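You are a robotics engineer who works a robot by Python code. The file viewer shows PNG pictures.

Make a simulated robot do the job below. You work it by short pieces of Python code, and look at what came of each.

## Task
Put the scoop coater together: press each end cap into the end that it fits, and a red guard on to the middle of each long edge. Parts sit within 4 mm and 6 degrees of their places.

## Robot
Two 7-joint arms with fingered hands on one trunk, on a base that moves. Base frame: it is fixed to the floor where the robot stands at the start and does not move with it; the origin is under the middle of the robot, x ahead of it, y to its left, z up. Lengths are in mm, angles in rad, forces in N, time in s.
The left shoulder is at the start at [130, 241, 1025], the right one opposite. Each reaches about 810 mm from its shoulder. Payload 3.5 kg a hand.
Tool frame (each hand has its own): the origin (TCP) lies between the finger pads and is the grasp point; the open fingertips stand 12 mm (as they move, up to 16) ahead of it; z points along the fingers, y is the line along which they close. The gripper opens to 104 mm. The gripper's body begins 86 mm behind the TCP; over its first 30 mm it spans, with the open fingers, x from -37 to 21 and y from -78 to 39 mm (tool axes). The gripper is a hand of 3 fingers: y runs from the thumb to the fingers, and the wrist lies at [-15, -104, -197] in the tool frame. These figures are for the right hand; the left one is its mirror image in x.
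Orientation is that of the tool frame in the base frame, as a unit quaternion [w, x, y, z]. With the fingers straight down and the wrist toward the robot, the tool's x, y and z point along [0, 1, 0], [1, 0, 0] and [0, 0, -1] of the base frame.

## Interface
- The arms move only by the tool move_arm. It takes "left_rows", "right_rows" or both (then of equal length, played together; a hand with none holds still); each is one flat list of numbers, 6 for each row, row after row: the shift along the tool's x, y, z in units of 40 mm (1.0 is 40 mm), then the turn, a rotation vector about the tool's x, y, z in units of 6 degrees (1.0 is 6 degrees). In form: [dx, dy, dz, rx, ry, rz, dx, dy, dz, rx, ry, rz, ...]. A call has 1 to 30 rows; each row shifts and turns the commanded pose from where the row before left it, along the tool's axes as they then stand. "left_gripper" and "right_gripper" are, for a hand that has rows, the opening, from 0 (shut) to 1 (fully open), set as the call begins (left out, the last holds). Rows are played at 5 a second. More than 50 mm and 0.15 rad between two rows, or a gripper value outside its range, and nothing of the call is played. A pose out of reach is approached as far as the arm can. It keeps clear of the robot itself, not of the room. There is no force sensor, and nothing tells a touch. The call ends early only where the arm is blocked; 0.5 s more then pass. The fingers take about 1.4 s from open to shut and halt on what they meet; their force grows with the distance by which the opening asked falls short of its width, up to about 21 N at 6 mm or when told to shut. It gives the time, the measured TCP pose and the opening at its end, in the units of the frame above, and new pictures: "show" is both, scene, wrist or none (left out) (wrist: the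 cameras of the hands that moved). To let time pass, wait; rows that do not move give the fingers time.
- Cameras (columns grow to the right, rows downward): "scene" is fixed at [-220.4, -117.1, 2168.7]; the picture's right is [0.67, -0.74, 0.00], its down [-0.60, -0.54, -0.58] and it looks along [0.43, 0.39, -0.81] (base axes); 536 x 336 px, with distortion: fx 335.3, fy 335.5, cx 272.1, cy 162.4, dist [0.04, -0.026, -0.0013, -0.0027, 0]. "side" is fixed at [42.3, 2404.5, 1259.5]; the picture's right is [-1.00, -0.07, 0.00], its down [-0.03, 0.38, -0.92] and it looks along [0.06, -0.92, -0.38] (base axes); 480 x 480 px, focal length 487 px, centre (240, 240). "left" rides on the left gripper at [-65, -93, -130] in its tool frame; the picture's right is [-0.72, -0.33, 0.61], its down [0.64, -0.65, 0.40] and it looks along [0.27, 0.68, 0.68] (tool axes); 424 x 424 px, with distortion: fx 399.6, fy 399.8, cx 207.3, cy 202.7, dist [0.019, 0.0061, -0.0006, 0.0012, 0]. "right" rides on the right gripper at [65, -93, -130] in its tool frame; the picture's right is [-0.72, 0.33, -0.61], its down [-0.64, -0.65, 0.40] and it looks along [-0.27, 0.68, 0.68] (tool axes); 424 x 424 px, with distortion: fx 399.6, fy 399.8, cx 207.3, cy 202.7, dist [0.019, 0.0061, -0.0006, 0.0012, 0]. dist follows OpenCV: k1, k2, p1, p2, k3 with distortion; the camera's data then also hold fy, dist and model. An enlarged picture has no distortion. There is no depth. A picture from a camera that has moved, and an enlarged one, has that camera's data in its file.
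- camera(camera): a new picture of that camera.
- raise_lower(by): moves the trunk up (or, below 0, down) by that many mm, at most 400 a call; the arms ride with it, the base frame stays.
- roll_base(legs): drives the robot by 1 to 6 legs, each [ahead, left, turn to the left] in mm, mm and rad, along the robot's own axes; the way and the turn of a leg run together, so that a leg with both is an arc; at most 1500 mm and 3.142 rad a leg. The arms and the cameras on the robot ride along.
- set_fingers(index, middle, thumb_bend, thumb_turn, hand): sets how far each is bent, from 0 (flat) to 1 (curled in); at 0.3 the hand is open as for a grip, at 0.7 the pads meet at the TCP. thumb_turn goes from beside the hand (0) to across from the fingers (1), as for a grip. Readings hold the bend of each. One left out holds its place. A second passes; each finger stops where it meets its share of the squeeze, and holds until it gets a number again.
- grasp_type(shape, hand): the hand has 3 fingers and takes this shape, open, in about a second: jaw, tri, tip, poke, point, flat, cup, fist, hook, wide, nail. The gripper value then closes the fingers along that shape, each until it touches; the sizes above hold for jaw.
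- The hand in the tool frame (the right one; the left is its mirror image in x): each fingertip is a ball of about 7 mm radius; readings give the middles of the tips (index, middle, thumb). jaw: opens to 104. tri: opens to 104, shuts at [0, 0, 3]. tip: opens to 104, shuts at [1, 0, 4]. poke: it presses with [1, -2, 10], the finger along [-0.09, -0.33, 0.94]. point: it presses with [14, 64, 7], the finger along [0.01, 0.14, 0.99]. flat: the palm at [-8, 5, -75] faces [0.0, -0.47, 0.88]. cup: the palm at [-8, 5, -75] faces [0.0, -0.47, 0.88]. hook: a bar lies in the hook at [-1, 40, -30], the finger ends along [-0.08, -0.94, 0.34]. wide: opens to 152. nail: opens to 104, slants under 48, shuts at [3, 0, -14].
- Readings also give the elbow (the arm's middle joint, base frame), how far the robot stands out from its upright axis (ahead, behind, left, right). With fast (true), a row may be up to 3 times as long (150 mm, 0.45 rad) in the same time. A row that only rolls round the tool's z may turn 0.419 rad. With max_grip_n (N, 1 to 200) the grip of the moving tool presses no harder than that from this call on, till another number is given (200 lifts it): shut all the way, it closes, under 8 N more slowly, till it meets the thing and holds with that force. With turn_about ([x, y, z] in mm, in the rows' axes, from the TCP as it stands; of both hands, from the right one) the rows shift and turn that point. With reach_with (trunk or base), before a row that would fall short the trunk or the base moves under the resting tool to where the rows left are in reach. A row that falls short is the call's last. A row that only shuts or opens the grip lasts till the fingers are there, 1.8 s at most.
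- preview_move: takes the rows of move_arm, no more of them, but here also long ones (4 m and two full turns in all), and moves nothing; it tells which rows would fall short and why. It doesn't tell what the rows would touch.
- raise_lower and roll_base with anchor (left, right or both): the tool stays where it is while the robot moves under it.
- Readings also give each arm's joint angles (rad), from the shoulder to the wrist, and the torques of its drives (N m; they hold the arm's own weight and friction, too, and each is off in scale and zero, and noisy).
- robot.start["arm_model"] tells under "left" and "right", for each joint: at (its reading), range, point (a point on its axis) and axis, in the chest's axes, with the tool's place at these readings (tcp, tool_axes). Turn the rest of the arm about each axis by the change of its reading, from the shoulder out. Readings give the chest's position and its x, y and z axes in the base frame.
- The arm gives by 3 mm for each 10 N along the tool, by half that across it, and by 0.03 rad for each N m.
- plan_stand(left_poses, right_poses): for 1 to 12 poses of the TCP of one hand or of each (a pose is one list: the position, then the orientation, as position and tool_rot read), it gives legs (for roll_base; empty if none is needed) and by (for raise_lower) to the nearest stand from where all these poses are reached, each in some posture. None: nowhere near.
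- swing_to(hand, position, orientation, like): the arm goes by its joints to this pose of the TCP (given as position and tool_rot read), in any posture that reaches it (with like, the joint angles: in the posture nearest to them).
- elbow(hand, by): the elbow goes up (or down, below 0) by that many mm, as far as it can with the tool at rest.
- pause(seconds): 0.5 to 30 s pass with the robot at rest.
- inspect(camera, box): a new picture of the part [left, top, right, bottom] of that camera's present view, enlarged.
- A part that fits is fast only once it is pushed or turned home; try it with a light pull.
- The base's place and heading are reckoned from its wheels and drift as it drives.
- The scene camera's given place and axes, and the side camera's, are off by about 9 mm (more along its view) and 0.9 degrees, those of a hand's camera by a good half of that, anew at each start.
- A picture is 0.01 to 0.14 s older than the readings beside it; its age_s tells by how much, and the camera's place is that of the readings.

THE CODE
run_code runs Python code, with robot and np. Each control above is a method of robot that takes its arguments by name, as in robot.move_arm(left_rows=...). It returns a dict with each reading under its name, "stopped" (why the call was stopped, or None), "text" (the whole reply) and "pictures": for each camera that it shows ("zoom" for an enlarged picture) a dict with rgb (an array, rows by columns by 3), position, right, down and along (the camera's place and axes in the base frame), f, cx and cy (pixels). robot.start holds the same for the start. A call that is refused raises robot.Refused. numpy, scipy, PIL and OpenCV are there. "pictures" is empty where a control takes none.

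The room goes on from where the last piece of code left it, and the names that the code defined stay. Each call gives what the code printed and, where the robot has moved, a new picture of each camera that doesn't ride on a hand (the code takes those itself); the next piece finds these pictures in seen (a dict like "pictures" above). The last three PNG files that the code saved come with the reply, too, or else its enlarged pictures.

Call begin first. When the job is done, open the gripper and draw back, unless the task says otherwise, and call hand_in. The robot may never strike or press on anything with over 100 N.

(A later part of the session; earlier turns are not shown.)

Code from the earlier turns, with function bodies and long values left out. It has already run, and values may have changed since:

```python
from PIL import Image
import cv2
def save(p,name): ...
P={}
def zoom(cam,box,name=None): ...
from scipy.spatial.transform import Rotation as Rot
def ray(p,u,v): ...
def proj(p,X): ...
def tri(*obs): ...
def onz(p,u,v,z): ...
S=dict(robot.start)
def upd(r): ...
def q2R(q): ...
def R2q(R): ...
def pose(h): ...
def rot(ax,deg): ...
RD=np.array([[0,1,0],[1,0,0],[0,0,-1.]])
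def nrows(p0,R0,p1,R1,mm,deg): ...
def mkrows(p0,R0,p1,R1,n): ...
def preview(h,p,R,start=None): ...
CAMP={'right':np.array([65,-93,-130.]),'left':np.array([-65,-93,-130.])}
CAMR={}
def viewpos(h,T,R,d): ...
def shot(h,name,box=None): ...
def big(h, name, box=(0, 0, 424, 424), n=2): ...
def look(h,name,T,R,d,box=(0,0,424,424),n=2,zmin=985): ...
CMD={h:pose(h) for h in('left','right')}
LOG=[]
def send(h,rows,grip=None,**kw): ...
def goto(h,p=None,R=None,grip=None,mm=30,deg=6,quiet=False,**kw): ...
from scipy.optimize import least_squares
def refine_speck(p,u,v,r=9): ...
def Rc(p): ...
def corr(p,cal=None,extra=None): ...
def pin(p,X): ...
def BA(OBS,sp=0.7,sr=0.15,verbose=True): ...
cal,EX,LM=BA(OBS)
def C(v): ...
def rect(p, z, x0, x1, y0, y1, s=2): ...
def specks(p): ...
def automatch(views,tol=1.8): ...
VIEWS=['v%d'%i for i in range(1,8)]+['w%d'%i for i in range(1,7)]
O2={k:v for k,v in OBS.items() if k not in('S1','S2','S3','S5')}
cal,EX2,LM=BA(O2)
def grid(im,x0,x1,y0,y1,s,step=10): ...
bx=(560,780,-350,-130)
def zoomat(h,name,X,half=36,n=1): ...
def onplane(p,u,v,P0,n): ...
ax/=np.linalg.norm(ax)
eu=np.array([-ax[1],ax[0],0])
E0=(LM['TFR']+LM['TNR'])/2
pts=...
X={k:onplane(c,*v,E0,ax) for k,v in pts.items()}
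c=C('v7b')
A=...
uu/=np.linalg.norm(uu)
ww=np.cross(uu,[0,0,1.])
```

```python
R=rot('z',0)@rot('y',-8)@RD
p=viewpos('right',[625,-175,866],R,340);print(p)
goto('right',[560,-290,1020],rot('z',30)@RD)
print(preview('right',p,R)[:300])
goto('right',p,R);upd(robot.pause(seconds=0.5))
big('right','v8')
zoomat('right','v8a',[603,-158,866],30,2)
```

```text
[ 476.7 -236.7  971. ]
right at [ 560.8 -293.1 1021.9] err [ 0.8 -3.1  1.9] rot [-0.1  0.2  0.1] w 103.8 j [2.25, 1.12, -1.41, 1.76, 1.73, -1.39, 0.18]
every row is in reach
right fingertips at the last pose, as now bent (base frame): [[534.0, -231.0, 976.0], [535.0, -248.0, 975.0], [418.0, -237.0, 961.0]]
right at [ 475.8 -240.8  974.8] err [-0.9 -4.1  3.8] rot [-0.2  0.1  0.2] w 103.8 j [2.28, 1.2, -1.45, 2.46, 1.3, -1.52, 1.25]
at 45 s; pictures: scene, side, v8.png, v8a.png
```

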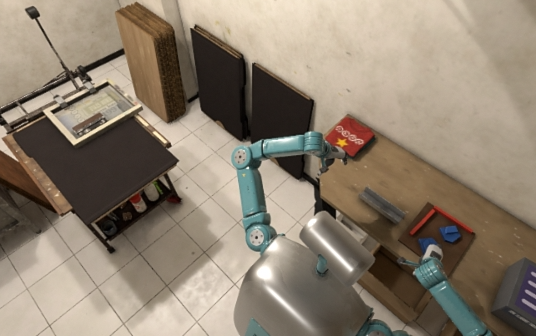

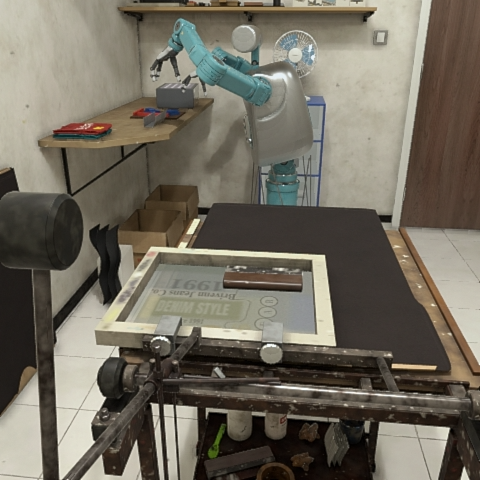

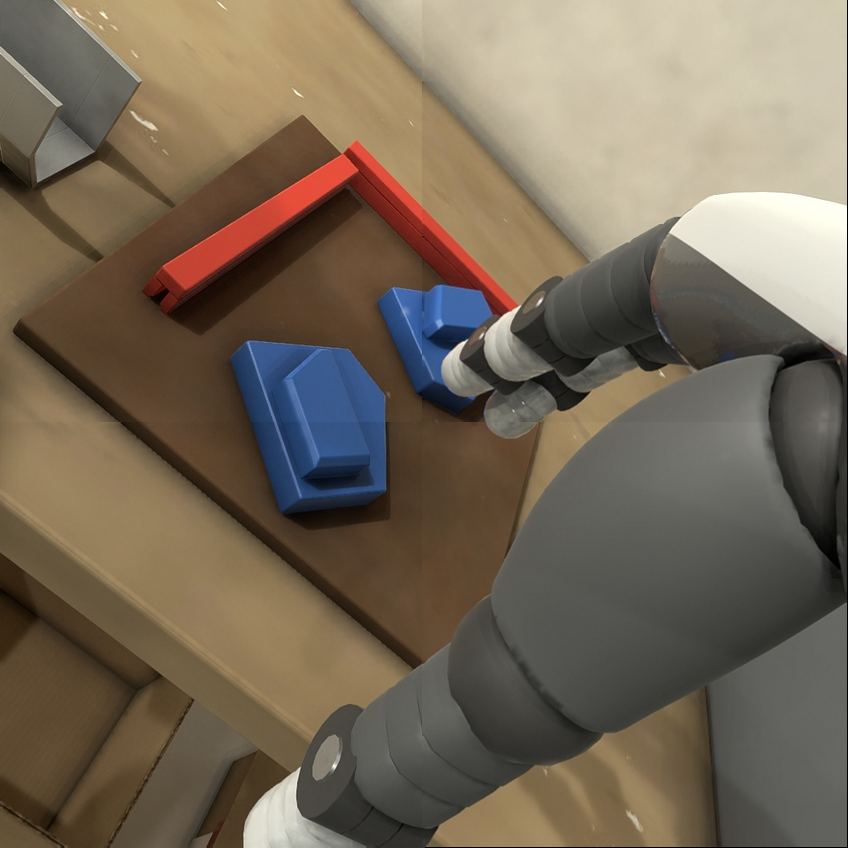

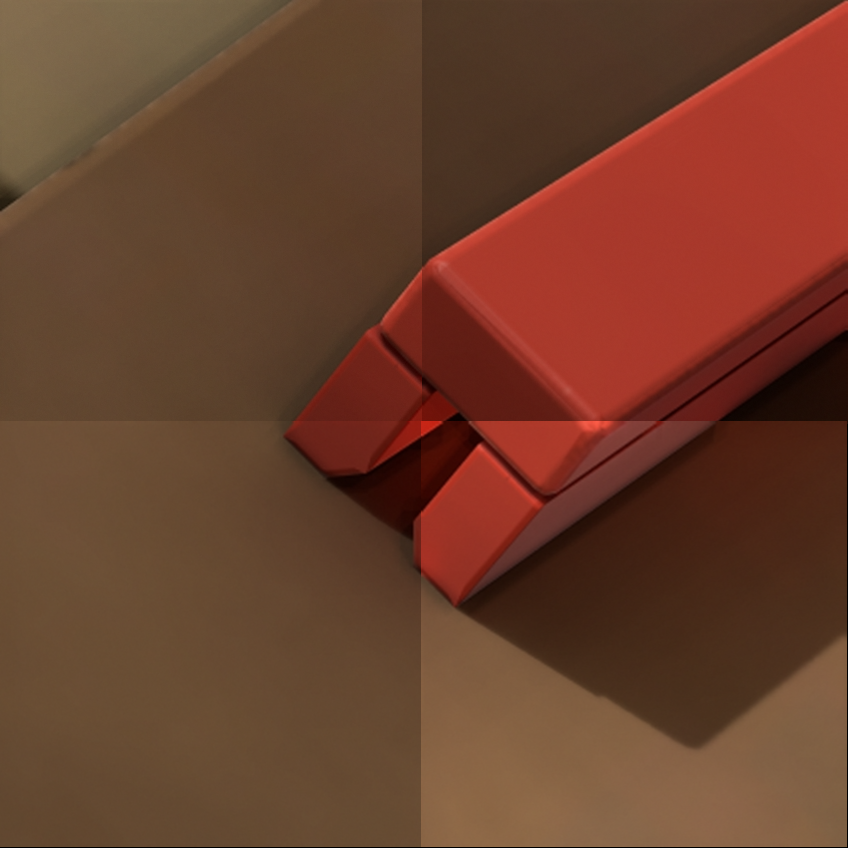

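```python
from scipy.spatial import ConvexHull
def ring(poly,a): return np.array([[u,a,w] for u,w in poly],float)
def loft(*rings):
    E=[]
    for r in rings: E+=[(r[i],r[(i+1)%len(r)]) for i in range(len(r))]
    for r0,r1 in zip(rings,rings[1:]): E+=list(zip(r0,r1))
    return E
def inset(poly,d):
    p=np.array(poly,float);n=len(p);out=[]
    for i in range(n):
        e0=p[i]-p[i-1];e1=p[(i+1)%n]-p[i];n0=np.array([-e0[1],e0[0]])/np.linalg.norm(e0);n1=np.array([-e1[1],e1[0]])/np.linalg.norm(e1)
        out.append(p[i]+np.linalg.solve(np.array([n0,n1]),[d,d]))
    return out
DT=dict(L=200,W=60,t=3,hf=44,hn=52,ub=43.4,hk=26.3)
def m_trough(D=None):
    D=D or DT;L,W,t,hf,hn,ub,hk=[D[k] for k in('L','W','t','hf','hn','ub','hk')]
    o=[(0,hf),(0,0),(ub,0),(W,hk),(W,hn)];i=inset(o,t);i[0]=(t,hf);i[-1]=(W-t,hn)
    poly=o+list(i[::-1]);E=loft(ring(poly,-L/2),ring(poly,L/2))
    parts=[np.vstack([ring([o[k],o[k+1],i[k+1],i[k]],a) for a in(-L/2,L/2)]) for k in range(4)]
    return E,parts
DC=dict(Wc=69,th=13.5,h1=54.6,ut=41.2,ht=66.7,h0=45,pu0=3.5,pu1=56.5,pub=41.2,pw0=3.3,pwk=27,pw1=31.3,ps=9.2,ph=13,pc=2)
def m_cap(sg,D=None):
    D=D or DC;g=lambda k:D[k];u0=30-g('Wc')/2;u1=30+g('Wc')/2
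    pl=[(u0,0),(u1,0),(u1,g('h1')),(g('ut'),g('ht')),(u0,g('h0'))]
    pg=[(g('pu0'),g('pw0')),(g('pub'),g('pw0')),(g('pu1'),g('pwk')),(g('pu1'),g('pw1')),(g('pu0'),g('pw1'))]
    a=[ring(pl,sg*100),ring(pl,sg*(100+g('th')))];b=[ring(pg,sg*100),ring(pg,sg*(100-g('ps'))),ring(inset(pg,g('pc')),sg*(100-g('ph')))]
    return loft(*a)+loft(*b),[np.vstack(a),np.vstack(b)]
DG=dict(Lg=170,Wg=13,Hg=16)
def m_guard(D=None):
    D=D or DG;w=D['Wg']/2;pl=[(-w,0),(w,0),(w,D['Hg']),(-w,D['Hg'])];a=[ring(pl,-D['Lg']/2),ring(pl,D['Lg']/2)]
    return loft(*a),[np.vstack(a)]
def tf(T,X): return np.asarray(X)@T[0].T+T[1]
def inv(T): return (T[0].T,-T[0].T@T[1])
def mul(A,B): return (A[0]@B[0],A[0]@B[1]+A[1])
def hulls(model,T): return [ConvexHull(tf(T,p)).equations for p in model[1]]
def visible(X,cam,H,eps=0.15):
    vis=np.ones(len(X),bool);d=cam-X
    for eq in H:
        a=X@eq[:,:3].T+eq[:,3]+eps;b=d@eq[:,:3].T
        with np.errstate(divide='ignore',invalid='ignore'): t=-a/b
        lo=np.where(b<0,t,-np.inf).max(1);hi=np.where(b>0,t,np.inf).min(1)
        vis&=~((np.maximum(lo,0)<np.minimum(hi,1)))
    return vis
def samples(E,step=2.0):
    ii=[];tt=[]
    for i,(a,b) in enumerate(E):
        n=int(np.linalg.norm(b-a)/step)
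        if n<1: continue
        ii+=[i]*n;tt+=list((np.arange(n)+0.5)/n)
    return np.array(ii),np.array(tt)
def spts(E,ii,tt):
    E=np.array(E);return E[ii,0]+(E[ii,1]-E[ii,0])*tt[:,None],E[ii,1]-E[ii,0]
GC={}
def logim(name):
    if name not in GC or GC[name][0] is not P[name]['rgb']:
        GC[name]=(P[name]['rgb'],cv2.GaussianBlur(np.sqrt(P[name]['rgb'].astype(np.float32)+5),(0,0),0.8))
    return GC[name][1]
MASK={}
def search(name,c,X,Dv,r):
    uv=pin(c,X);t=pin(c,X+Dv*1e-3)-uv;t/=np.linalg.norm(t,axis=1)[:,None]+1e-12;n=np.c_[-t[:,1],t[:,0]]
    im=logim(name);Hh,Ww=im.shape[:2];s=np.arange(-r-1,r+1.01,0.5);pr=0
    for k in(-1.5,0,1.5):
        q=(uv[:,None]+n[:,None]*s[None,:,None]+k*t[:,None]).astype(np.float32)
        pr=pr+cv2.remap(im,q[...,0],q[...,1],cv2.INTER_LINEAR)/3
    g=np.linalg.norm(pr[:,4:]-pr[:,:-4],axis=2);s2=s[2:-2]
    bad=np.zeros(g.shape,bool)
    if Hh>600:
        q=uv[:,None]+n[:,None]*s2[None,:,None];bad=(np.abs(q[...,0]-Ww/2+2)<4.5)|(np.abs(q[...,1]-Hh/2+2)<4.5)
    gw=g*np.exp(-0.5*(s2/(0.8*r))**2);k=gw.argmax(1);k=np.clip(k,1,len(s2)-2);j=np.arange(len(k))
    a,b,cc=g[j,k-1],g[j,k],g[j,k+1];den=a-2*b+cc
    off=s2[k]+0.5*np.clip(0.5*(a-cc)/np.where(den<-1e-6,den,-1e-6),-1,1)
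    ok=(b>0.35)&(b>=a-0.02)&(b>=cc-0.02)&(uv.min(1)>r+3)&(uv[:,0]<Ww-r-4)&(uv[:,1]<Hh-r-4)&~bad[j,k]&((X-c['position'])@c['along']>20)
    if name in MASK:
        ui=np.clip(uv.round().astype(int),0,[Ww-1,Hh-1]);ok&=~MASK[name][ui[:,1],ui[:,0]]
    return uv+n*off[:,None],n,ok,np.clip(b,0,1.5)/1.5
def dT(T,x,c0):
    R=Rot.from_rotvec(x[:3]).as_matrix();return (R@T[0],R@(T[1]-c0)+c0+x[3:])
def fit(mf,T,views,dof=(0,1,2,3,4,5),D=None,free=(),rs=(8,5,3,2),occ=(),step=2.0,prior=None,verbose=True):
    D=dict(D) if D else None;dof=list(dof)
    for r in rs:
        M=mf(D);ii,tt=samples(M[0],step);X,Dv=spts(M[0],ii,tt);c0=tf(T,X).mean(0);H=hulls(M,T)+list(occ);data=[]
        for v in views:
            c=C(v);Xw=tf(T,X);rr=r*max(1,(c['f']/800)**0.7)
            q,n,ok,w=search(v,c,Xw,Dv@T[0].T,rr);ok&=visible(Xw,c['position'],H)
            sc=np.linalg.norm(Xw[ok]-c['position'],axis=1)/c['f']
            data.append((c,np.where(ok)[0],q[ok],n[ok],w[ok],sc))
        def un(x):
            y=np.zeros(6);y[dof]=x[:len(dof)];y[:3]/=100;D2=dict(D) if D else None
            for k,val in zip(free,x[len(dof):]): D2[k]=D[k]+val
            return dT(T,y,c0),D2
        def res(x,sep=False):
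            T2,D2=un(x);Xw=tf(T2,spts(mf(D2)[0],ii,tt)[0] if free else X)
            o=[((pin(c,Xw[j])-q)*n).sum(1)*sc*(1 if sep else np.sqrt(w)) for c,j,q,n,w,sc in data]
            return o if sep else np.concatenate(o+[x*(0.02 if prior is None else prior)])
        s=least_squares(res,np.zeros(len(dof)+len(free)),loss='cauchy',f_scale=0.1*r+0.05)
        T,D=un(s.x)
    if verbose: print(' fit',[(v,len(e),round(float(np.median(np.abs(e))),2) if len(e) else None) for v,e in zip(views,res(s.x,True))])
    return (T,D) if D else T
def overlay(name,items,crop=None,scale=1,occ=()):
    c=C(name);im=P[name]['rgb'].copy()
    if crop is None: crop=(0,0,im.shape[1],im.shape[0])
    im=cv2.resize(im[crop[1]:crop[3],crop[0]:crop[2]],None,fx=scale,fy=scale,interpolation=cv2.INTER_CUBIC)
    H=list(occ)
    for M,T in items: H+=hulls(M,T)
    for (M,T),col in zip(items,[(0,255,0),(255,255,0),(0,255,255),(255,0,255),(255,255,255),(0,255,0)]):
        X=tf(T,spts(M[0],*samples(M[0],1.0))[0]);X=X[visible(X,c['position'],H)]
        for u,v in (pin(c,X)-crop[:2]+0.5)*scale-0.5:
            if 0<=u<im.shape[1]-1 and 0<=v<im.shape[0]-1: im[int(round(v)),int(round(u))]=col
    return im
def frame(u,w):
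    u=np.array(u,float);u/=np.linalg.norm(u);w=np.array(w,float);w-=u*(w@u);w/=np.linalg.norm(w);return np.stack([u,np.cross(w,u),w],1)
def place(R,loc,world): return (R,np.array(world,float)-R@np.array(loc,float))
TT=place(frame(eu,[0,0,1]),[1.5,100,44],[658.6,-96.4,894.0])
TA=place(frame([0.68,0.733,0],[0.733,-0.68,0]),[-4.5,-100,0],[560.3,-244.6,873])
TB=place(frame([-51.75,45.25,0],[-45.25,-51.75,0]),[-4.5,100,0],[763.25,-280.25,873])
print(TA[0][:,1],TB[0][:,1])
mA=lambda D=None:m_cap(-1,D);mB=lambda D=None:m_cap(1,D)
# hand masks (open jaw) for the full mosaics
def polymask(pts):
    m=np.zeros((848,848),np.uint8);cv2.fillPoly(m,[np.array(pts)],1);return m>0
HM={'right':polymask([(435,360),(470,310),(530,270),(670,205),(720,185),(848,195),(848,610),(610,740),(440,848),(235,848),(250,790),(300,750),(340,695),(445,645),(485,590),(520,490),(560,445),(480,440),(440,395)]),
    'left':polymask([(0,195),(120,200),(160,225),(290,280),(365,325),(398,385),(345,455),(280,440),(230,410),(160,390),(200,440),(300,540),(345,635),(390,690),(470,745),(520,750),(600,848),(0,848)])}
for v in VIEWS+['v8']: MASK[v]=HM[P[v]['hand']]
TA,DA=fit(mA,TA,['v1','v2','v3','v4','v5','v6','v7','v7b'],D=DC,free=list(DC),rs=(4,3,2,2),step=1.5);print({k:round(float(v),1) for k,v in DA.items()},TA[1],TA[0].round(3).tolist())
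TB,DB=fit(mB,TB,['v1','v2','v3','v4','v7'],D=DC,free=list(DC),rs=(4,3,2,2),step=1.5);print({k:round(float(v),1) for k,v in DB.items()},TB[1],TB[0].round(3).tolist())
TT,DT2=fit(m_trough,TT,['v5','v6','v7','v7a','w1','w2','w3','w4','w5','w6'],D=DT,free=list(DT),rs=(3,2,2));print({k:round(float(v),1) for k,v in DT2.items()},TT[1],TT[0].round(3).tolist())
Image.fromarray(overlay('v7b',[(mA(DA),TA)])).save('o1.png')
Image.fromarray(overlay('v3',[(mA(DA),TA),(mB(DB),TB)],(120,140,480,590),2)).save('o2.png')
Image.fromarray(overlay('v7a',[(m_trough(DT2),TT)])).save('o3.png')
```

```text
[-0.  0.  1.] [-0.  0. -1.]
 fit [('v1', 318, 0.05), ('v2', 213, 0.05), ('v3', 313, 0.11), ('v4', 375, 0.07), ('v5', 210, 0.18), ('v6', 232, 0.07), ('v7', 246, 0.14), ('v7b', 306, 0.09)]
{'Wc': 69.7, 'th': 13.1, 'h1': 55.4, 'ut': 40.7, 'ht': 67.5, 'h0': 45.3, 'pu0': 3.1, 'pu1': 56.6, 'pub': 41.0, 'pw0': 2.9, 'pwk': 26.8, 'pw1': 31.6, 'ps': 9.6, 'ph': 12.7, 'pc': 1.7} [ 563.9 -240.3  973.6] [[0.677, 0.008, 0.736], [0.736, 0.008, -0.677], [-0.012, 1.0, -0.001]]
 fit [('v1', 269, 0.06), ('v2', 283, 0.09), ('v3', 309, 0.08), ('v4', 278, 0.1), ('v7', 143, 0.1)]
{'Wc': 69.6, 'th': 12.7, 'h1': 55.4, 'ut': 40.9, 'ht': 67.5, 'h0': 45.5, 'pu0': 3.6, 'pu1': 56.5, 'pub': 41.0, 'pw0': 2.8, 'pwk': 26.8, 'pw1': 31.7, 'ps': 9.2, 'ph': 12.5, 'pc': 1.3} [ 760.  -276.7  973.1] [[-0.752, 0.003, -0.659], [0.659, -0.002, -0.752], [-0.004, -1.0, -0.001]]
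 fit [('v5', 651, 0.07), ('v6', 374, 0.04), ('v7', 610, 0.12), ('v7a', 373, 0.07), ('w1', 520, 0.06), ('w2', 596, 0.2), ('w3', 412, 0.13), ('w4', 453, 0.03), ('w5', 408, 0.08), ('w6', 495, 0.09)]
{'L': 200.1, 'W': 60.2, 't': 3.0, 'hf': 43.7, 'hn': 51.0, 'ub': 43.3, 'hk': 25.7} [663.    3.2 849.6] [[-0.999, -0.035, 0.009], [0.035, -0.999, 0.004], [0.008, 0.004, 1.0]]
at 45 s; pictures: o1.png, o2.png, o3.png
```

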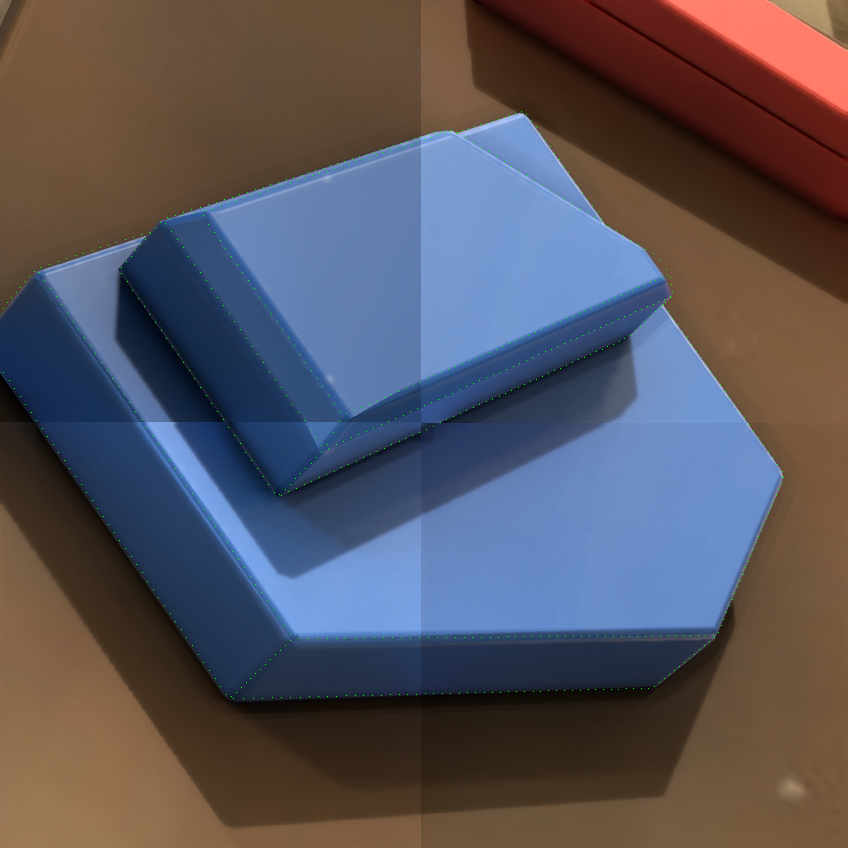

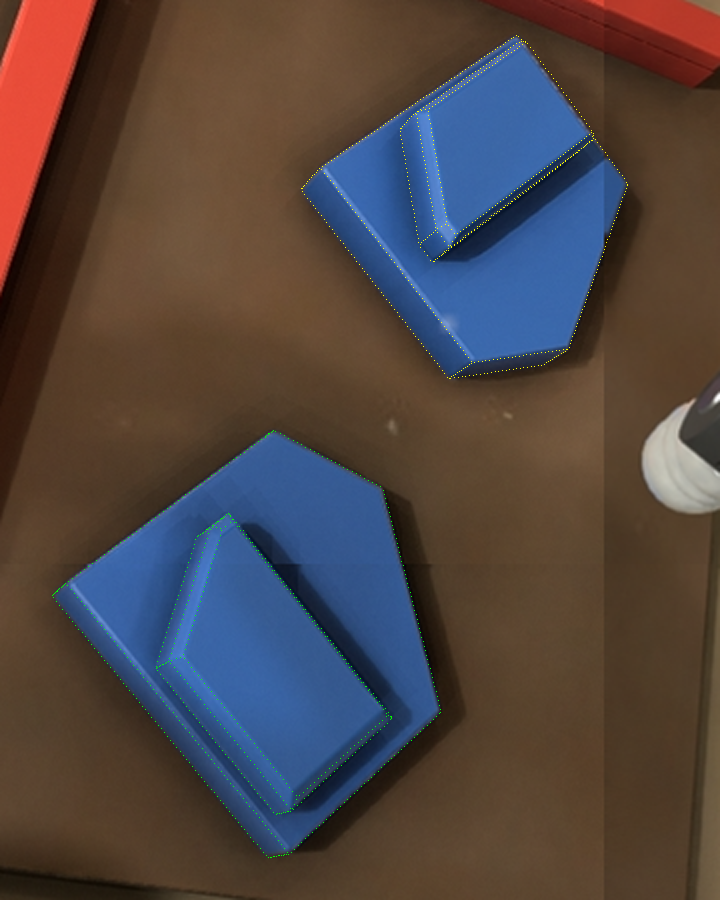

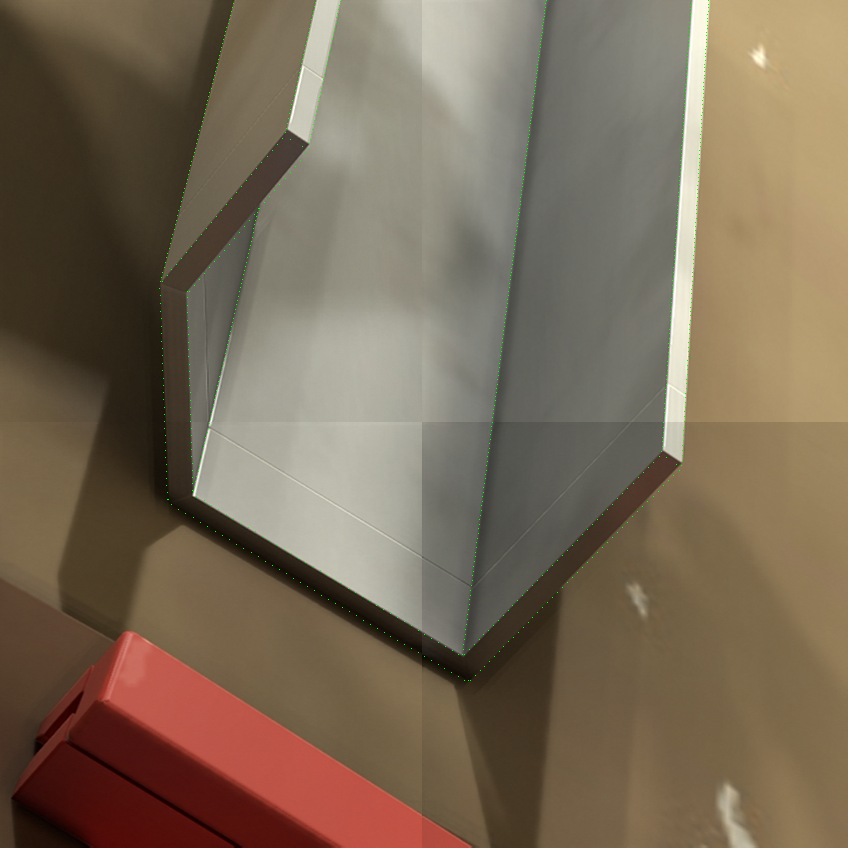

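```python
DC={k:round((DA[k]+DB[k])/2,1) for k in DC};DC.update(pw0=3.1,pu0=3.3,pu1=56.7);DT={k:round(float(v),1) for k,v in DT2.items()};DT.update(L=200,W=60)
print(DC,DT)
def level(T,axis,loc):
    # make local axis exactly vertical, keeping local point loc
    v=T[0][:,axis];z=np.array([0,0,np.sign(v[2])]);R=Rot.align_vectors([z],[v])[0].as_matrix()@T[0];return place(R,loc,tf(T,loc))
TA=level(TA,1,[30,-100,20]);TB=level(TB,1,[30,100,20]);TT=level(TT,2,[30,0,30])
G1=place(frame([0.115,0.993,0],[0,0,1]),[0,0,0],[687,-167.5,860]);G2=place(frame([1,0,0],[0,0,1]),[0,0,0],[777,-256,860])
G1,D1=fit(m_guard,G1,['v2','v3','v4','v5','v6','v7','w4','w5'],dof=(2,3,4,5),D=DG,free=list(DG),rs=(8,5,3,2));print(G1[1],G1[0].round(3).tolist(),D1)
G2,D2=fit(m_guard,G2,['v1','v2','v3','v4','v7','w4'],dof=(2,3,4,5),D=DG,free=list(DG),rs=(8,5,3,2));print(G2[1],G2[0].round(3).tolist(),D2)
Image.fromarray(overlay('v3',[(m_guard(D1),G1),(m_guard(D2),G2)],(0,0,520,460),2)).save('o1.png')
# tray and light box outline
print('tray',onz(C('v5'),77,498,859.5),onz(C('v5'),527,470,859.5),onz(C('v3'),493,167,859.5),onz(C('v3'),461,614,859.5))
print('table edge',onz(C('v3'),20,706,850),onz(C('v3'),830,742,850),onz(C('w3'),400,600,850))
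print('wall foot',onz(C('v4'),420,100,850),onz(C('v5'),600,110,850))
print('box foot',onz(C('v8'),707,690,850),onz(C('v4'),622,840,850),onz(C('v4'),637,730,850),onz(C('v6'),770,840,850))
print('box top',tri((C('v6'),818,631),(corr(dict(P['r0'],hand='right')),283,206)))
```

```text
{'Wc': np.float64(69.6), 'th': np.float64(12.9), 'h1': np.float64(55.4), 'ut': np.float64(40.8), 'ht': np.float64(67.5), 'h0': np.float64(45.4), 'pu0': 3.3, 'pu1': 56.7, 'pub': np.float64(41.0), 'pw0': 3.1, 'pwk': np.float64(26.8), 'pw1': np.float64(31.7), 'ps': np.float64(9.4), 'ph': np.float64(12.6), 'pc': np.float64(1.5)} {'L': 200, 'W': 60, 't': 3.0, 'hf': 43.7, 'hn': 51.0, 'ub': 43.3, 'hk': 25.7}
 fit [('v2', 237, 0.1), ('v3', 158, 0.14), ('v4', 182, 0.08), ('v5', 189, 0.07), ('v6', 142, 0.06), ('v7', 175, 0.13), ('w4', 160, 0.08), ('w5', 115, 0.06)]
[ 686.7 -168.2  859.1] [[0.118, -0.993, 0.0], [0.993, 0.118, 0.0], [0.0, 0.0, 1.0]] {'Lg': np.float64(169.15901624641432), 'Wg': np.float64(12.72189625498535), 'Hg': np.float64(17.171019517854422)}
 fit [('v1', 61, 0.04), ('v2', 115, 0.05), ('v3', 115, 0.09), ('v4', 127, 0.06), ('v7', 41, 0.14), ('w4', 89, 0.09)]
[ 775.2 -256.7  862.4] [[1.0, 0.022, 0.0], [-0.022, 1.0, 0.0], [0.0, 0.0, 1.0]] {'Lg': np.float64(169.4875287525743), 'Wg': np.float64(9.779877428980154), 'Hg': np.float64(13.17841572681001)}
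tray [ 554.8 -133.5  859.5] [ 801.8 -141.1  859.5] [ 795.3 -358.4  859.5] [ 548.6 -349.8  859.5]
table edge [ 503.5 -167.   850. ] [ 489.9 -640.1  850. ] [510.4 134.6 850. ]
wall foot [1001.6 -166.   850. ] [1015.7  162.8  850. ]
box foot [ 666.  -524.1  850. ] [ 643.2 -524.8  850. ] [ 703.3 -518.8  850. ] [ 609.9 -527.7  850. ]
box top (array([ 752.9, -509.4,  904.4]), array([41.7, 41.7]))
at 45 s; pictures: o1.png
```

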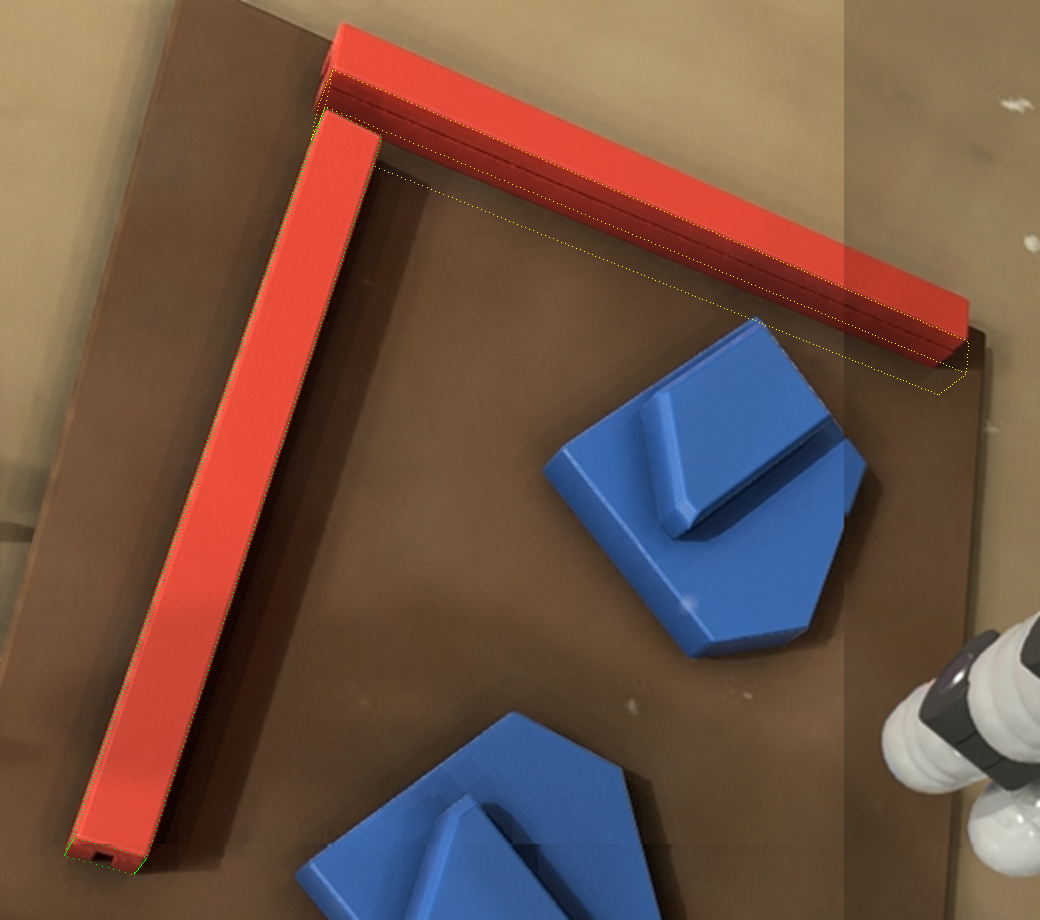

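```python
DG=dict(Lg=170,Wg=13,Hg=17)
G2=place(frame([1,-0.02,0],[0,0,1]),[0,0,0],[785,-257,859.5])
G2,D2=fit(m_guard,G2,['v1','v2','v3','v4','v7','w4'],dof=(2,3,4,5),D=DG,free=list(DG),rs=(8,5,3,2));print(G2[1],G2[0].round(3).tolist(),D2)
Image.fromarray(overlay('v3',[(m_guard(D1),G1),(m_guard(D2),G2)],(0,0,520,460),2)).save('o1.png')
def orth(R):
    U,_,Vt=np.linalg.svd(R);return U@Vt
for h in CAMR:
    ms=[P[v]['tR'].T@Rc(P[v]) for v in VIEWS if P[v]['hand']==h];CAMR[h]=orth(np.mean(ms,0))
    print(h,CAMR[h].round(3).tolist(),np.mean([P[v]['tR'].T@(P[v]['position']-P[v]['tp']) for v in VIEWS if P[v]['hand']==h],0))
    print([np.degrees(Rot.from_matrix(CAMR[h].T@m).as_rotvec()).round(2).tolist() for m in ms])
def cam2tcp(p,true=False,name=None):
    h=p['hand'];R=orth(Rc(p))@CAMR[h].T;return np.array(p['position'])-R@CAMP[h],R
for v in ['w1','w2','w3','w4','w5','v5','v6','v7','v8']:
    p,R=cam2tcp(P[v]);e=min([l for l in LOG if l[0]==P[v]['hand']],key=lambda l:np.linalg.norm(l[1]-p))
    print(v,'cam-cmd',p-e[1],np.degrees(Rot.from_matrix(R@e[2].T).as_rotvec()).round(2).tolist(),'read-cmd',P[v]['tp']-e[1],np.degrees(Rot.from_matrix(P[v]['tR']@e[2].T).as_rotvec()).round(2).tolist(),'read0',e[3]-e[1])
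```

```text
fit [('v1', 191, 0.03), ('v2', 170, 0.07), ('v3', 256, 0.04), ('v4', 145, 0.1), ('v7', 76, 0.09), ('w4', 203, 0.09)]
[ 786.4 -256.5  859.2] [[1.0, 0.023, 0.0], [-0.023, 1.0, 0.0], [0.0, 0.0, 1.0]] {'Lg': np.float64(169.1259363007627), 'Wg': np.float64(12.74611760258765), 'Hg': np.float64(16.478332807660298)}
right [[-0.72, -0.64, -0.268], [0.326, -0.653, 0.684], [-0.612, 0.405, 0.679]] [  65.2  -93.3 -129.7]
[[0.05, -0.01, 0.03], [-0.07, 0.05, 0.01], [-0.06, -0.11, 0.03], [-0.07, -0.02, -0.06], [0.16, 0.06, 0.05], [-0.03, 0.04, -0.05], [0.03, -0.02, -0.01]]
left [[-0.719, 0.641, 0.267], [-0.326, -0.652, 0.685], [0.613, 0.405, 0.678]] [ -65.5  -93.2 -129.9]
[[-0.06, -0.0, -0.06], [0.1, -0.06, 0.03], [-0.01, -0.04, 0.04], [0.07, 0.04, 0.08], [-0.12, 0.06, -0.02], [0.02, 0.0, -0.07]]
w1 cam-cmd [-3.3  0.3  2.5] [0.31, -0.11, -0.05] read-cmd [-3.3  1.2  2.2] [0.31, -0.13, -0.14] read0 [-3.2  1.2  1.8]
w2 cam-cmd [-0.9  1.3  2. ] [0.17, 0.1, -0.17] read-cmd [-1.8  0.5  1.1] [0.23, 0.19, -0.12] read0 [-1.7  0.6  1.3]
w3 cam-cmd [-1.6  0.7 -2.6] [0.18, -0.16, -0.07] read-cmd [ 1.3  2.  -2. ] [0.13, -0.18, -0.06] read0 [ 1.1  2.1 -1.9]
w4 cam-cmd [ 1.2 -0.3 -0.7] [-0.11, -0.21, -0.02] read-cmd [ 0.4  1.5 -0.9] [-0.1, -0.21, 0.09] read0 [ 0.4  1.3 -0.6]
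w5 cam-cmd [-0.6  1.7 -0.1] [0.28, -0.2, -0.04] read-cmd [0.8 2.7 0.6] [0.25, -0.32, -0.1] read0 [1.  3.2 0.5]
v5 cam-cmd [ 0.4 -3.3  5.1] [-0.01, 0.03, 0.17] read-cmd [ 1.  -2.5  4.1] [-0.16, 0.11, 0.14] read0 [ 1.4 -2.6  4.3]
v6 cam-cmd [-0.  -4.9 -0.4] [-0.37, 0.12, 0.22] read-cmd [ 0.1 -5.8  0.9] [-0.3, 0.11, 0.2] read0 [ 0.2 -5.7  0.8]
v7 cam-cmd [-0.4 -2.4  3. ] [0.04, -0.15, 0.03] read-cmd [ 0.5 -2.4  2.5] [0.03, -0.16, -0.01] read0 [ 0.3 -2.3  2.7]
v8 cam-cmd [-1.1 -4.4  2.2] [-0.24, -0.04, 0.25] read-cmd [-0.6 -4.1  4.2] [-0.18, 0.05, 0.23] read0 [-0.9 -4.1  3.8]
at 45 s; pictures: o1.png
```

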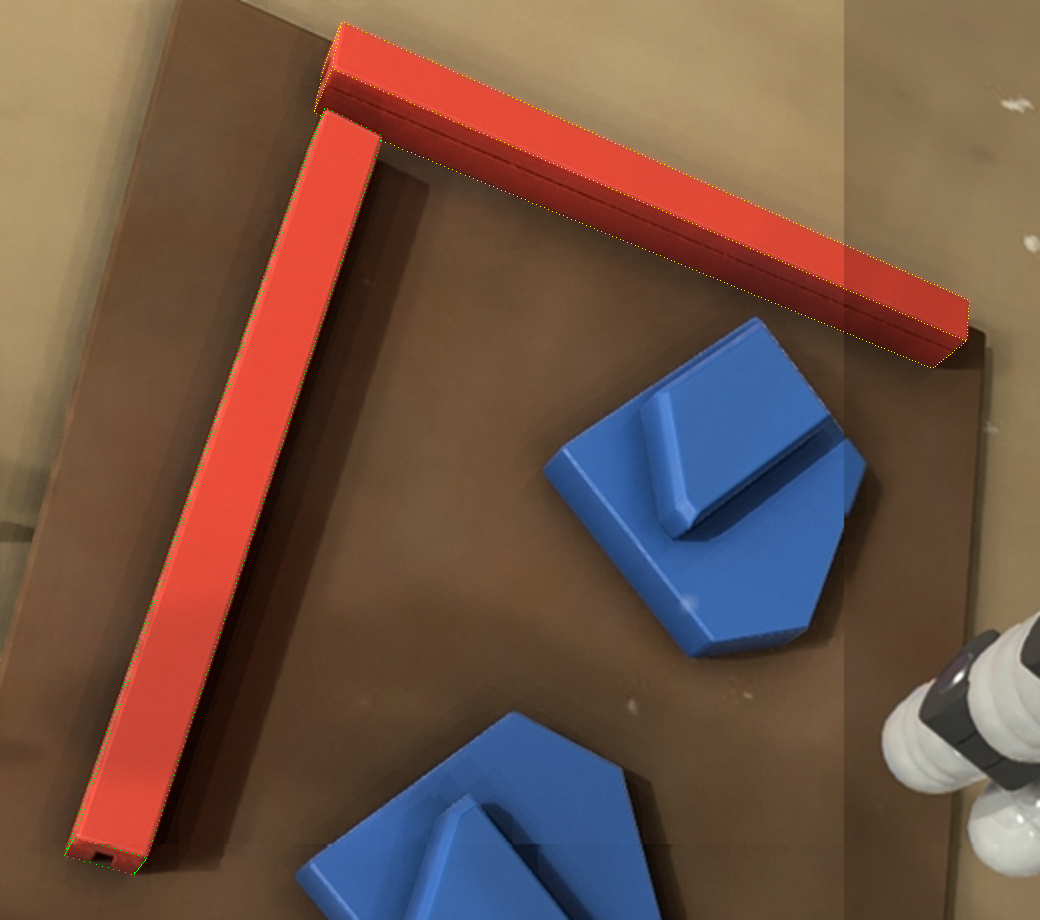

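```python
DG=dict(Lg=169.3,Wg=12.8,Hg=16.8)
def alt(p,k):
    q=dict(p);h=p['hand'];p1,R1=cam2tcp(p);pp=p1+k*(p['tp']-p1)
    R=R1@Rot.from_rotvec(k*Rot.from_matrix(R1.T@p['tR']).as_rotvec()).as_matrix()
    q['position']=pp+R@CAMP[h];q['right'],q['down'],q['along']=(R@CAMR[h]).T;return q
P0=dict(P)
for k in (0,0.5,1):
    for v in VIEWS: P[v]=alt(P0[v],k)
    cal,E,_=BA(O2,verbose=False);E=np.array(list(E.values()))
    print(k,'rot',np.degrees(E[:,:3]).std().round(3),'pos',E[:,3:].std().round(2),{h:(np.degrees(cal[h][:3]).round(2).tolist(),cal[h][3:].round(1).tolist()) for h in cal})
for v in VIEWS: P[v]=P0[v]
def yaw(d): return rot('z',d)@RD
def handR(y,z):
    y=np.array(y,float);z=np.array(z,float);z/=np.linalg.norm(z);y-=z*(y@z);y/=np.linalg.norm(y);return np.stack([np.cross(y,z),y,z],1)
def pv(h,ways):
    p0,R0=CMD[h];rows=[]
    for p,R in ways:
        p=np.array(p,float);n=nrows(p0,R0,p,R,150,30);rows+=mkrows(p0,R0,p,R,n);p0,R0=p,R
    return robot.preview_move(**{h+'_rows':rows})['text']
pA=tf(TA,[30,-92,17.4]);print(pA)
print(pv('right',[(pA+[0,0,80],yaw(-43)),(pA,yaw(-43)),(pA+[0,0,20],yaw(40)),(pA+[0,0,20],yaw(120)),(pA,yaw(120))]))
Rg=handR(-TT[0][:,0],-TT[0][:,2]);pg=tf(TT,[30,0,33]);HT=mul(inv(TT),(Rg,pg));print(pg)
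Rb,pb=mul(TB,HT);print(pb,Rb)
print(pv('right',[(pg+[0,0,100],Rg),(pg,Rg),(pg+[0,0,150],Rg),(pb+[0,0,60],Rb),(pb,Rb)]))
```

```text
0 rot 0.059 pos 0.37 {'left': ([-0.01, 0.3, 0.34], [0.8, -1.8, 7.2]), 'right': ([0.12, -0.39, -0.39], [-1.5, 1.9, -1.7])}
0.5 rot 0.044 pos 0.23 {'left': ([-0.01, 0.3, 0.33], [0.3, -1.8, 7.0]), 'right': ([0.1, -0.42, -0.4], [-1.1, 1.3, -2.1])}
1 rot 0.06 pos 0.25 {'left': ([-0.0, 0.31, 0.33], [-0.3, -1.8, 6.7]), 'right': ([0.09, -0.44, -0.41], [-0.8, 0.7, -2.6])}
[ 596.2 -230.8  881.2]
every row is in reach
right fingertips at the last pose, as now bent (base frame): [[561.0, -187.0, 880.0], [575.0, -177.0, 879.0], [625.0, -285.0, 881.0]]
[633.3   4.3 882.8]
[ 716.  -281.9  973. ] [[ 0.   0.8  0.7]
 [-0.  -0.7  0.8]
 [ 1.  -0.   0. ]]
every row is in reach
right fingertips at the last pose, as now bent (base frame): [[761.0, -320.0, 980.0], [763.0, -320.0, 963.0], [673.0, -244.0, 974.0]]
at 45 s; pictures: scene, side
```

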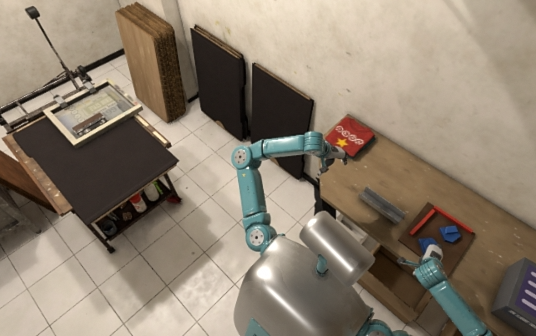

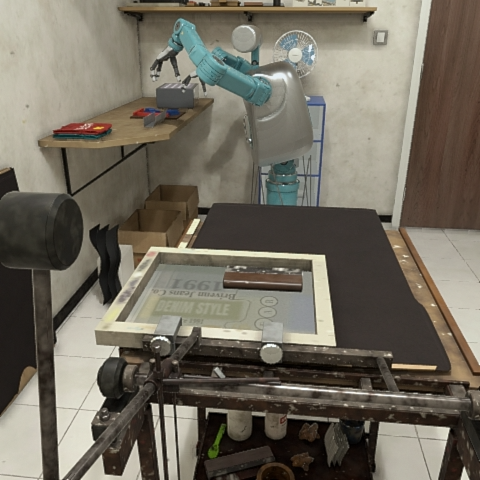

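```python
for v in list(P):
    if P[v].get('hand') in('left','right') and 'tp' in P[v]: P[v]=alt(P[v],0.65)
CAL,E,LM=BA(O2,sp=0.5,sr=0.1,verbose=False);EX=dict(E);EX['v7a']=EX['v7b']=EX['v7']
_shot=shot
def shot(h,name,box=None):
    p=_shot(h,name,box)
    if h in('left','right'): p=alt(p,0.65);P[name]=p
    return p
TA=level(fit(mA,TA,['v1','v2','v3','v4','v5','v6','v7','v7b'],rs=(2,2)),1,[30,-100,20])
TB=level(fit(mB,TB,['v1','v2','v3','v4','v7'],rs=(2,2)),1,[30,100,20])
TT=level(fit(m_trough,TT,['v5','v6','v7','v7a','w1','w2','w3','w4','w5','w6'],rs=(2,2)),2,[30,0,30])
G1=fit(m_guard,G1,['v2','v3','v4','v5','v6','v7','w4','w5'],dof=(2,3,4,5),rs=(2,2));G2=fit(m_guard,G2,['v1','v2','v3','v4','v7','w4'],dof=(2,3,4,5),rs=(2,2))
print(TA[1],TB[1],TT[1],G1[1],G2[1]);TT0=TT
def meas(h):
    p=shot(h,'_m');return cam2tcp(p)
def sync(h,g=1.0):
    p,R=meas(h);p0,R0=CMD[h];CMD[h]=(p0+g*(p-p0),Rot.from_rotvec(g*Rot.from_matrix(R@R0.T).as_rotvec()).as_matrix()@R0);return p,R
def exact(h,p,R,n=2,tol=0.6,**kw):
    for i in range(n):
        goto(h,p,R,quiet=True,**kw);q,Q=meas(h);e=np.degrees(Rot.from_matrix(Q@R.T).as_rotvec())
        if np.linalg.norm(q-p)<tol and np.linalg.norm(e)<0.2: break
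        if i<n-1: sync(h,0.8)
    print(h,'exact err',q-p,e.round(2).tolist(),'w',S[h+'_grip_width'],'j',np.round(S[h+'_joint angles'],2).tolist())
def grip(h,g,n=1,**kw):
    r=send(h,[0.]*6*n,g,**kw);print(h,'w',S[h+'_grip_width'],S[h+'_fingertips'],S[h+'_bend']);return r
CMD['right']=(CMD['right'][0]+[0,-3.5,2.3],CMD['right'][1])
pA=tf(TA,[30,-92,17.4]);RA=handR(TA[0][:,2],[0,0,-1])
goto('right',[560,-235,980],yaw(-20));goto('right',pA+[0,0,80],RA)
for g in(0.8,0.6,0.3,0.13,0.0,0.45): grip('right',g)
```

```text
fit [('v1', 177, 0.16), ('v2', 128, 0.16), ('v3', 178, 0.09), ('v4', 150, 0.14), ('v5', 49, 0.23), ('v6', 133, 0.14), ('v7', 86, 0.16), ('v7b', 167, 0.24)]
 fit [('v1', 116, 0.11), ('v2', 115, 0.18), ('v3', 115, 0.11), ('v4', 97, 0.15), ('v7', 39, 0.06)]
 fit [('v5', 469, 0.12), ('v6', 378, 0.16), ('v7', 659, 0.28), ('v7a', 298, 0.13), ('w1', 441, 0.14), ('w2', 338, 0.16), ('w3', 394, 0.24), ('w4', 212, 0.12), ('w5', 374, 0.13), ('w6', 148, 0.14)]
 fit [('v2', 27, 0.5), ('v3', 55, 0.42), ('v4', 27, 0.75), ('v5', 51, 0.32), ('v6', 116, 0.17), ('v7', 59, 1.65), ('w4', 122, 0.21), ('w5', 26, 0.63)]
 fit [('v1', 99, 0.24), ('v2', 102, 0.2), ('v3', 229, 0.18), ('v4', 157, 0.06), ('v7', 64, 0.18), ('w4', 193, 0.28)]
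[ 563.3 -240.8  973.7] [ 760.7 -276.7  973.1] [663.6   3.8 850.6] [ 687.1 -167.7  859.6] [ 787.1 -256.1  859.5]
right at [ 558.7 -236.1  978.8] err [-1.3 -1.1 -1.2] rot [-0.2  0.7  0. ] w 103.8 j [2.28, 0.87, -1.51, 2.0, 1.32, -1.73, 1.4]
right at [ 596.  -228.3  961. ] err [-0.5  2.2 -0.7] rot [-0.1  0.3 -0.1] w 103.8 j [2.28, 0.67, -1.66, 1.78, 1.27, -1.82, 1.75]
right w 84.6 [[6.4, 49.0, 3.9], [-11.1, 49.0, 2.9], [0.4, -49.2, 2.9]] [0.38, 0.38, 0.37, 0.98]
right w 62.6 [[6.1, 38.1, 4.4], [-10.8, 38.4, 4.1], [-0.2, -38.3, 2.4]] [0.46, 0.46, 0.46, 1.0]
right w 31.0 [[5.1, 22.4, 3.5], [-10.3, 22.0, 3.8], [-0.4, -24.3, 2.8]] [0.58, 0.58, 0.58, 1.0]
right w 14.0 [[6.3, 12.6, 4.0], [-10.8, 12.9, 3.1], [1.0, -11.0, 2.0]] [0.65, 0.66, 0.64, 1.0]
right w 0.1 [[3.0, 4.3, 4.2], [-10.6, 2.1, 2.3], [-1.8, -3.8, 1.7]] [0.7, 0.72, 0.71, 1.0]
right w 46.1 [[5.9, 29.6, 4.0], [-10.7, 30.7, 3.8], [0.1, -31.0, 2.6]] [0.52, 0.52, 0.53, 1.0]
at 56 s; pictures: scene, side
```

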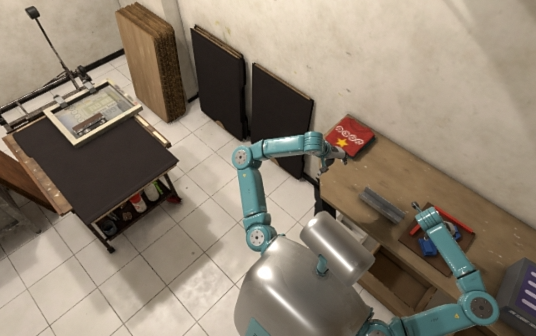

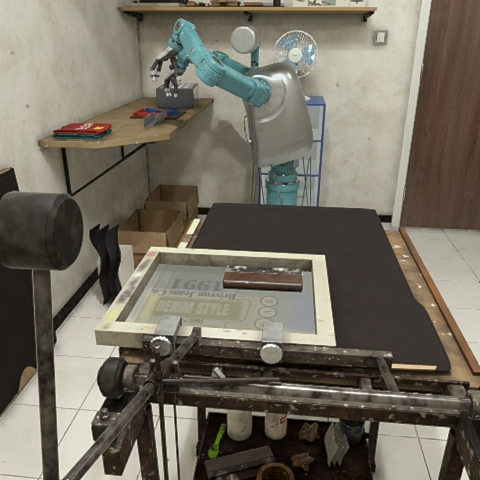

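```python
TA=level(fit(mA,TA,['v1','v2','v3','v4','v5','v6','v7','v7b'],rs=(6,4,3,2)),1,[30,-100,20])
TB=level(fit(mB,TB,['v1','v2','v3','v4','v7'],rs=(6,4,3,2)),1,[30,100,20])
TT=level(fit(m_trough,TT,['v5','v6','v7','v7a','w1','w2','w3','w4','w5','w6'],rs=(4,3,2)),2,[30,0,30])
G1=fit(m_guard,G1,['v2','v3','v4','v5','v6','v7','w4','w5'],dof=(2,3,4,5),rs=(6,4,3,2));G2=fit(m_guard,G2,['v1','v2','v3','v4','v7','w4'],dof=(2,3,4,5),rs=(6,4,3,2))
print(TA[1],TB[1],TT[1],G1[1],G2[1]);TT0=TT
pA=tf(TA,[32,-100,17.4])+[0,0,11.5];RA=handR(TA[0][:,2],[0,0,-1]);print(pA)
exact('right',pA+[0,0,22],RA)
def drawtips(im,name,h,crop=(0,0),scale=1):
    c=C(name);p,R=pose(h)
    for t in S[h+'_fingertips']:
        X=p+R@np.array(t);u,v=(pin(c,X)[0]-crop[:2])*scale;cv2.circle(im,(int(u),int(v)),int(7*scale*c['f']/np.linalg.norm(X-c['position'])),(255,0,255),1)
    return im
big('right','g1')
Image.fromarray(drawtips(overlay('g1',[(mA(),TA)]),'g1','right')).save('g1.png')
def sidezoom(X,half=30,name='sz',cam='side'):
    p=robot.camera(camera=cam)['pictures'][cam];u,v=proj(p,X)[0]
    return zoom(cam,[int(u-half),int(v-half),int(u+half),int(v+half)],name)
sidezoom(pA+[0,0,60],35)
```

```text
fit [('v1', 183, 0.11), ('v2', 145, 0.07), ('v3', 240, 0.08), ('v4', 228, 0.1), ('v5', 149, 0.19), ('v6', 175, 0.15), ('v7', 150, 0.1), ('v7b', 200, 0.13)]
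 fit [('v1', 200, 0.08), ('v2', 196, 0.12), ('v3', 249, 0.14), ('v4', 182, 0.12), ('v7', 100, 0.1)]
 fit [('v5', 661, 0.06), ('v6', 439, 0.04), ('v7', 629, 0.14), ('v7a', 372, 0.1), ('w1', 576, 0.07), ('w2', 487, 0.19), ('w3', 458, 0.09), ('w4', 454, 0.04), ('w5', 493, 0.06), ('w6', 416, 0.2)]
 fit [('v2', 233, 0.11), ('v3', 158, 0.06), ('v4', 213, 0.19), ('v5', 187, 0.07), ('v6', 125, 0.06), ('v7', 185, 0.1), ('w4', 164, 0.08), ('w5', 111, 0.09)]
 fit [('v1', 153, 0.07), ('v2', 162, 0.04), ('v3', 252, 0.09), ('v4', 147, 0.06), ('v7', 63, 0.14), ('w4', 132, 0.15)]
[ 563.5 -240.5  973.9] [ 761.  -276.1  973.7] [663.7   3.9 850.6] [ 687.3 -167.5  860. ] [ 787.2 -255.8  859.4]
[ 598.  -228.7  885.4]
right exact err [ 0.4 -0.4 -0.5] [0.28, -0.06, -0.06] w 46.3 j [2.17, 0.69, -1.69, 1.85, 1.18, -1.76, 1.83]
at 58 s; pictures: scene, side, g1.png, sz.png
```

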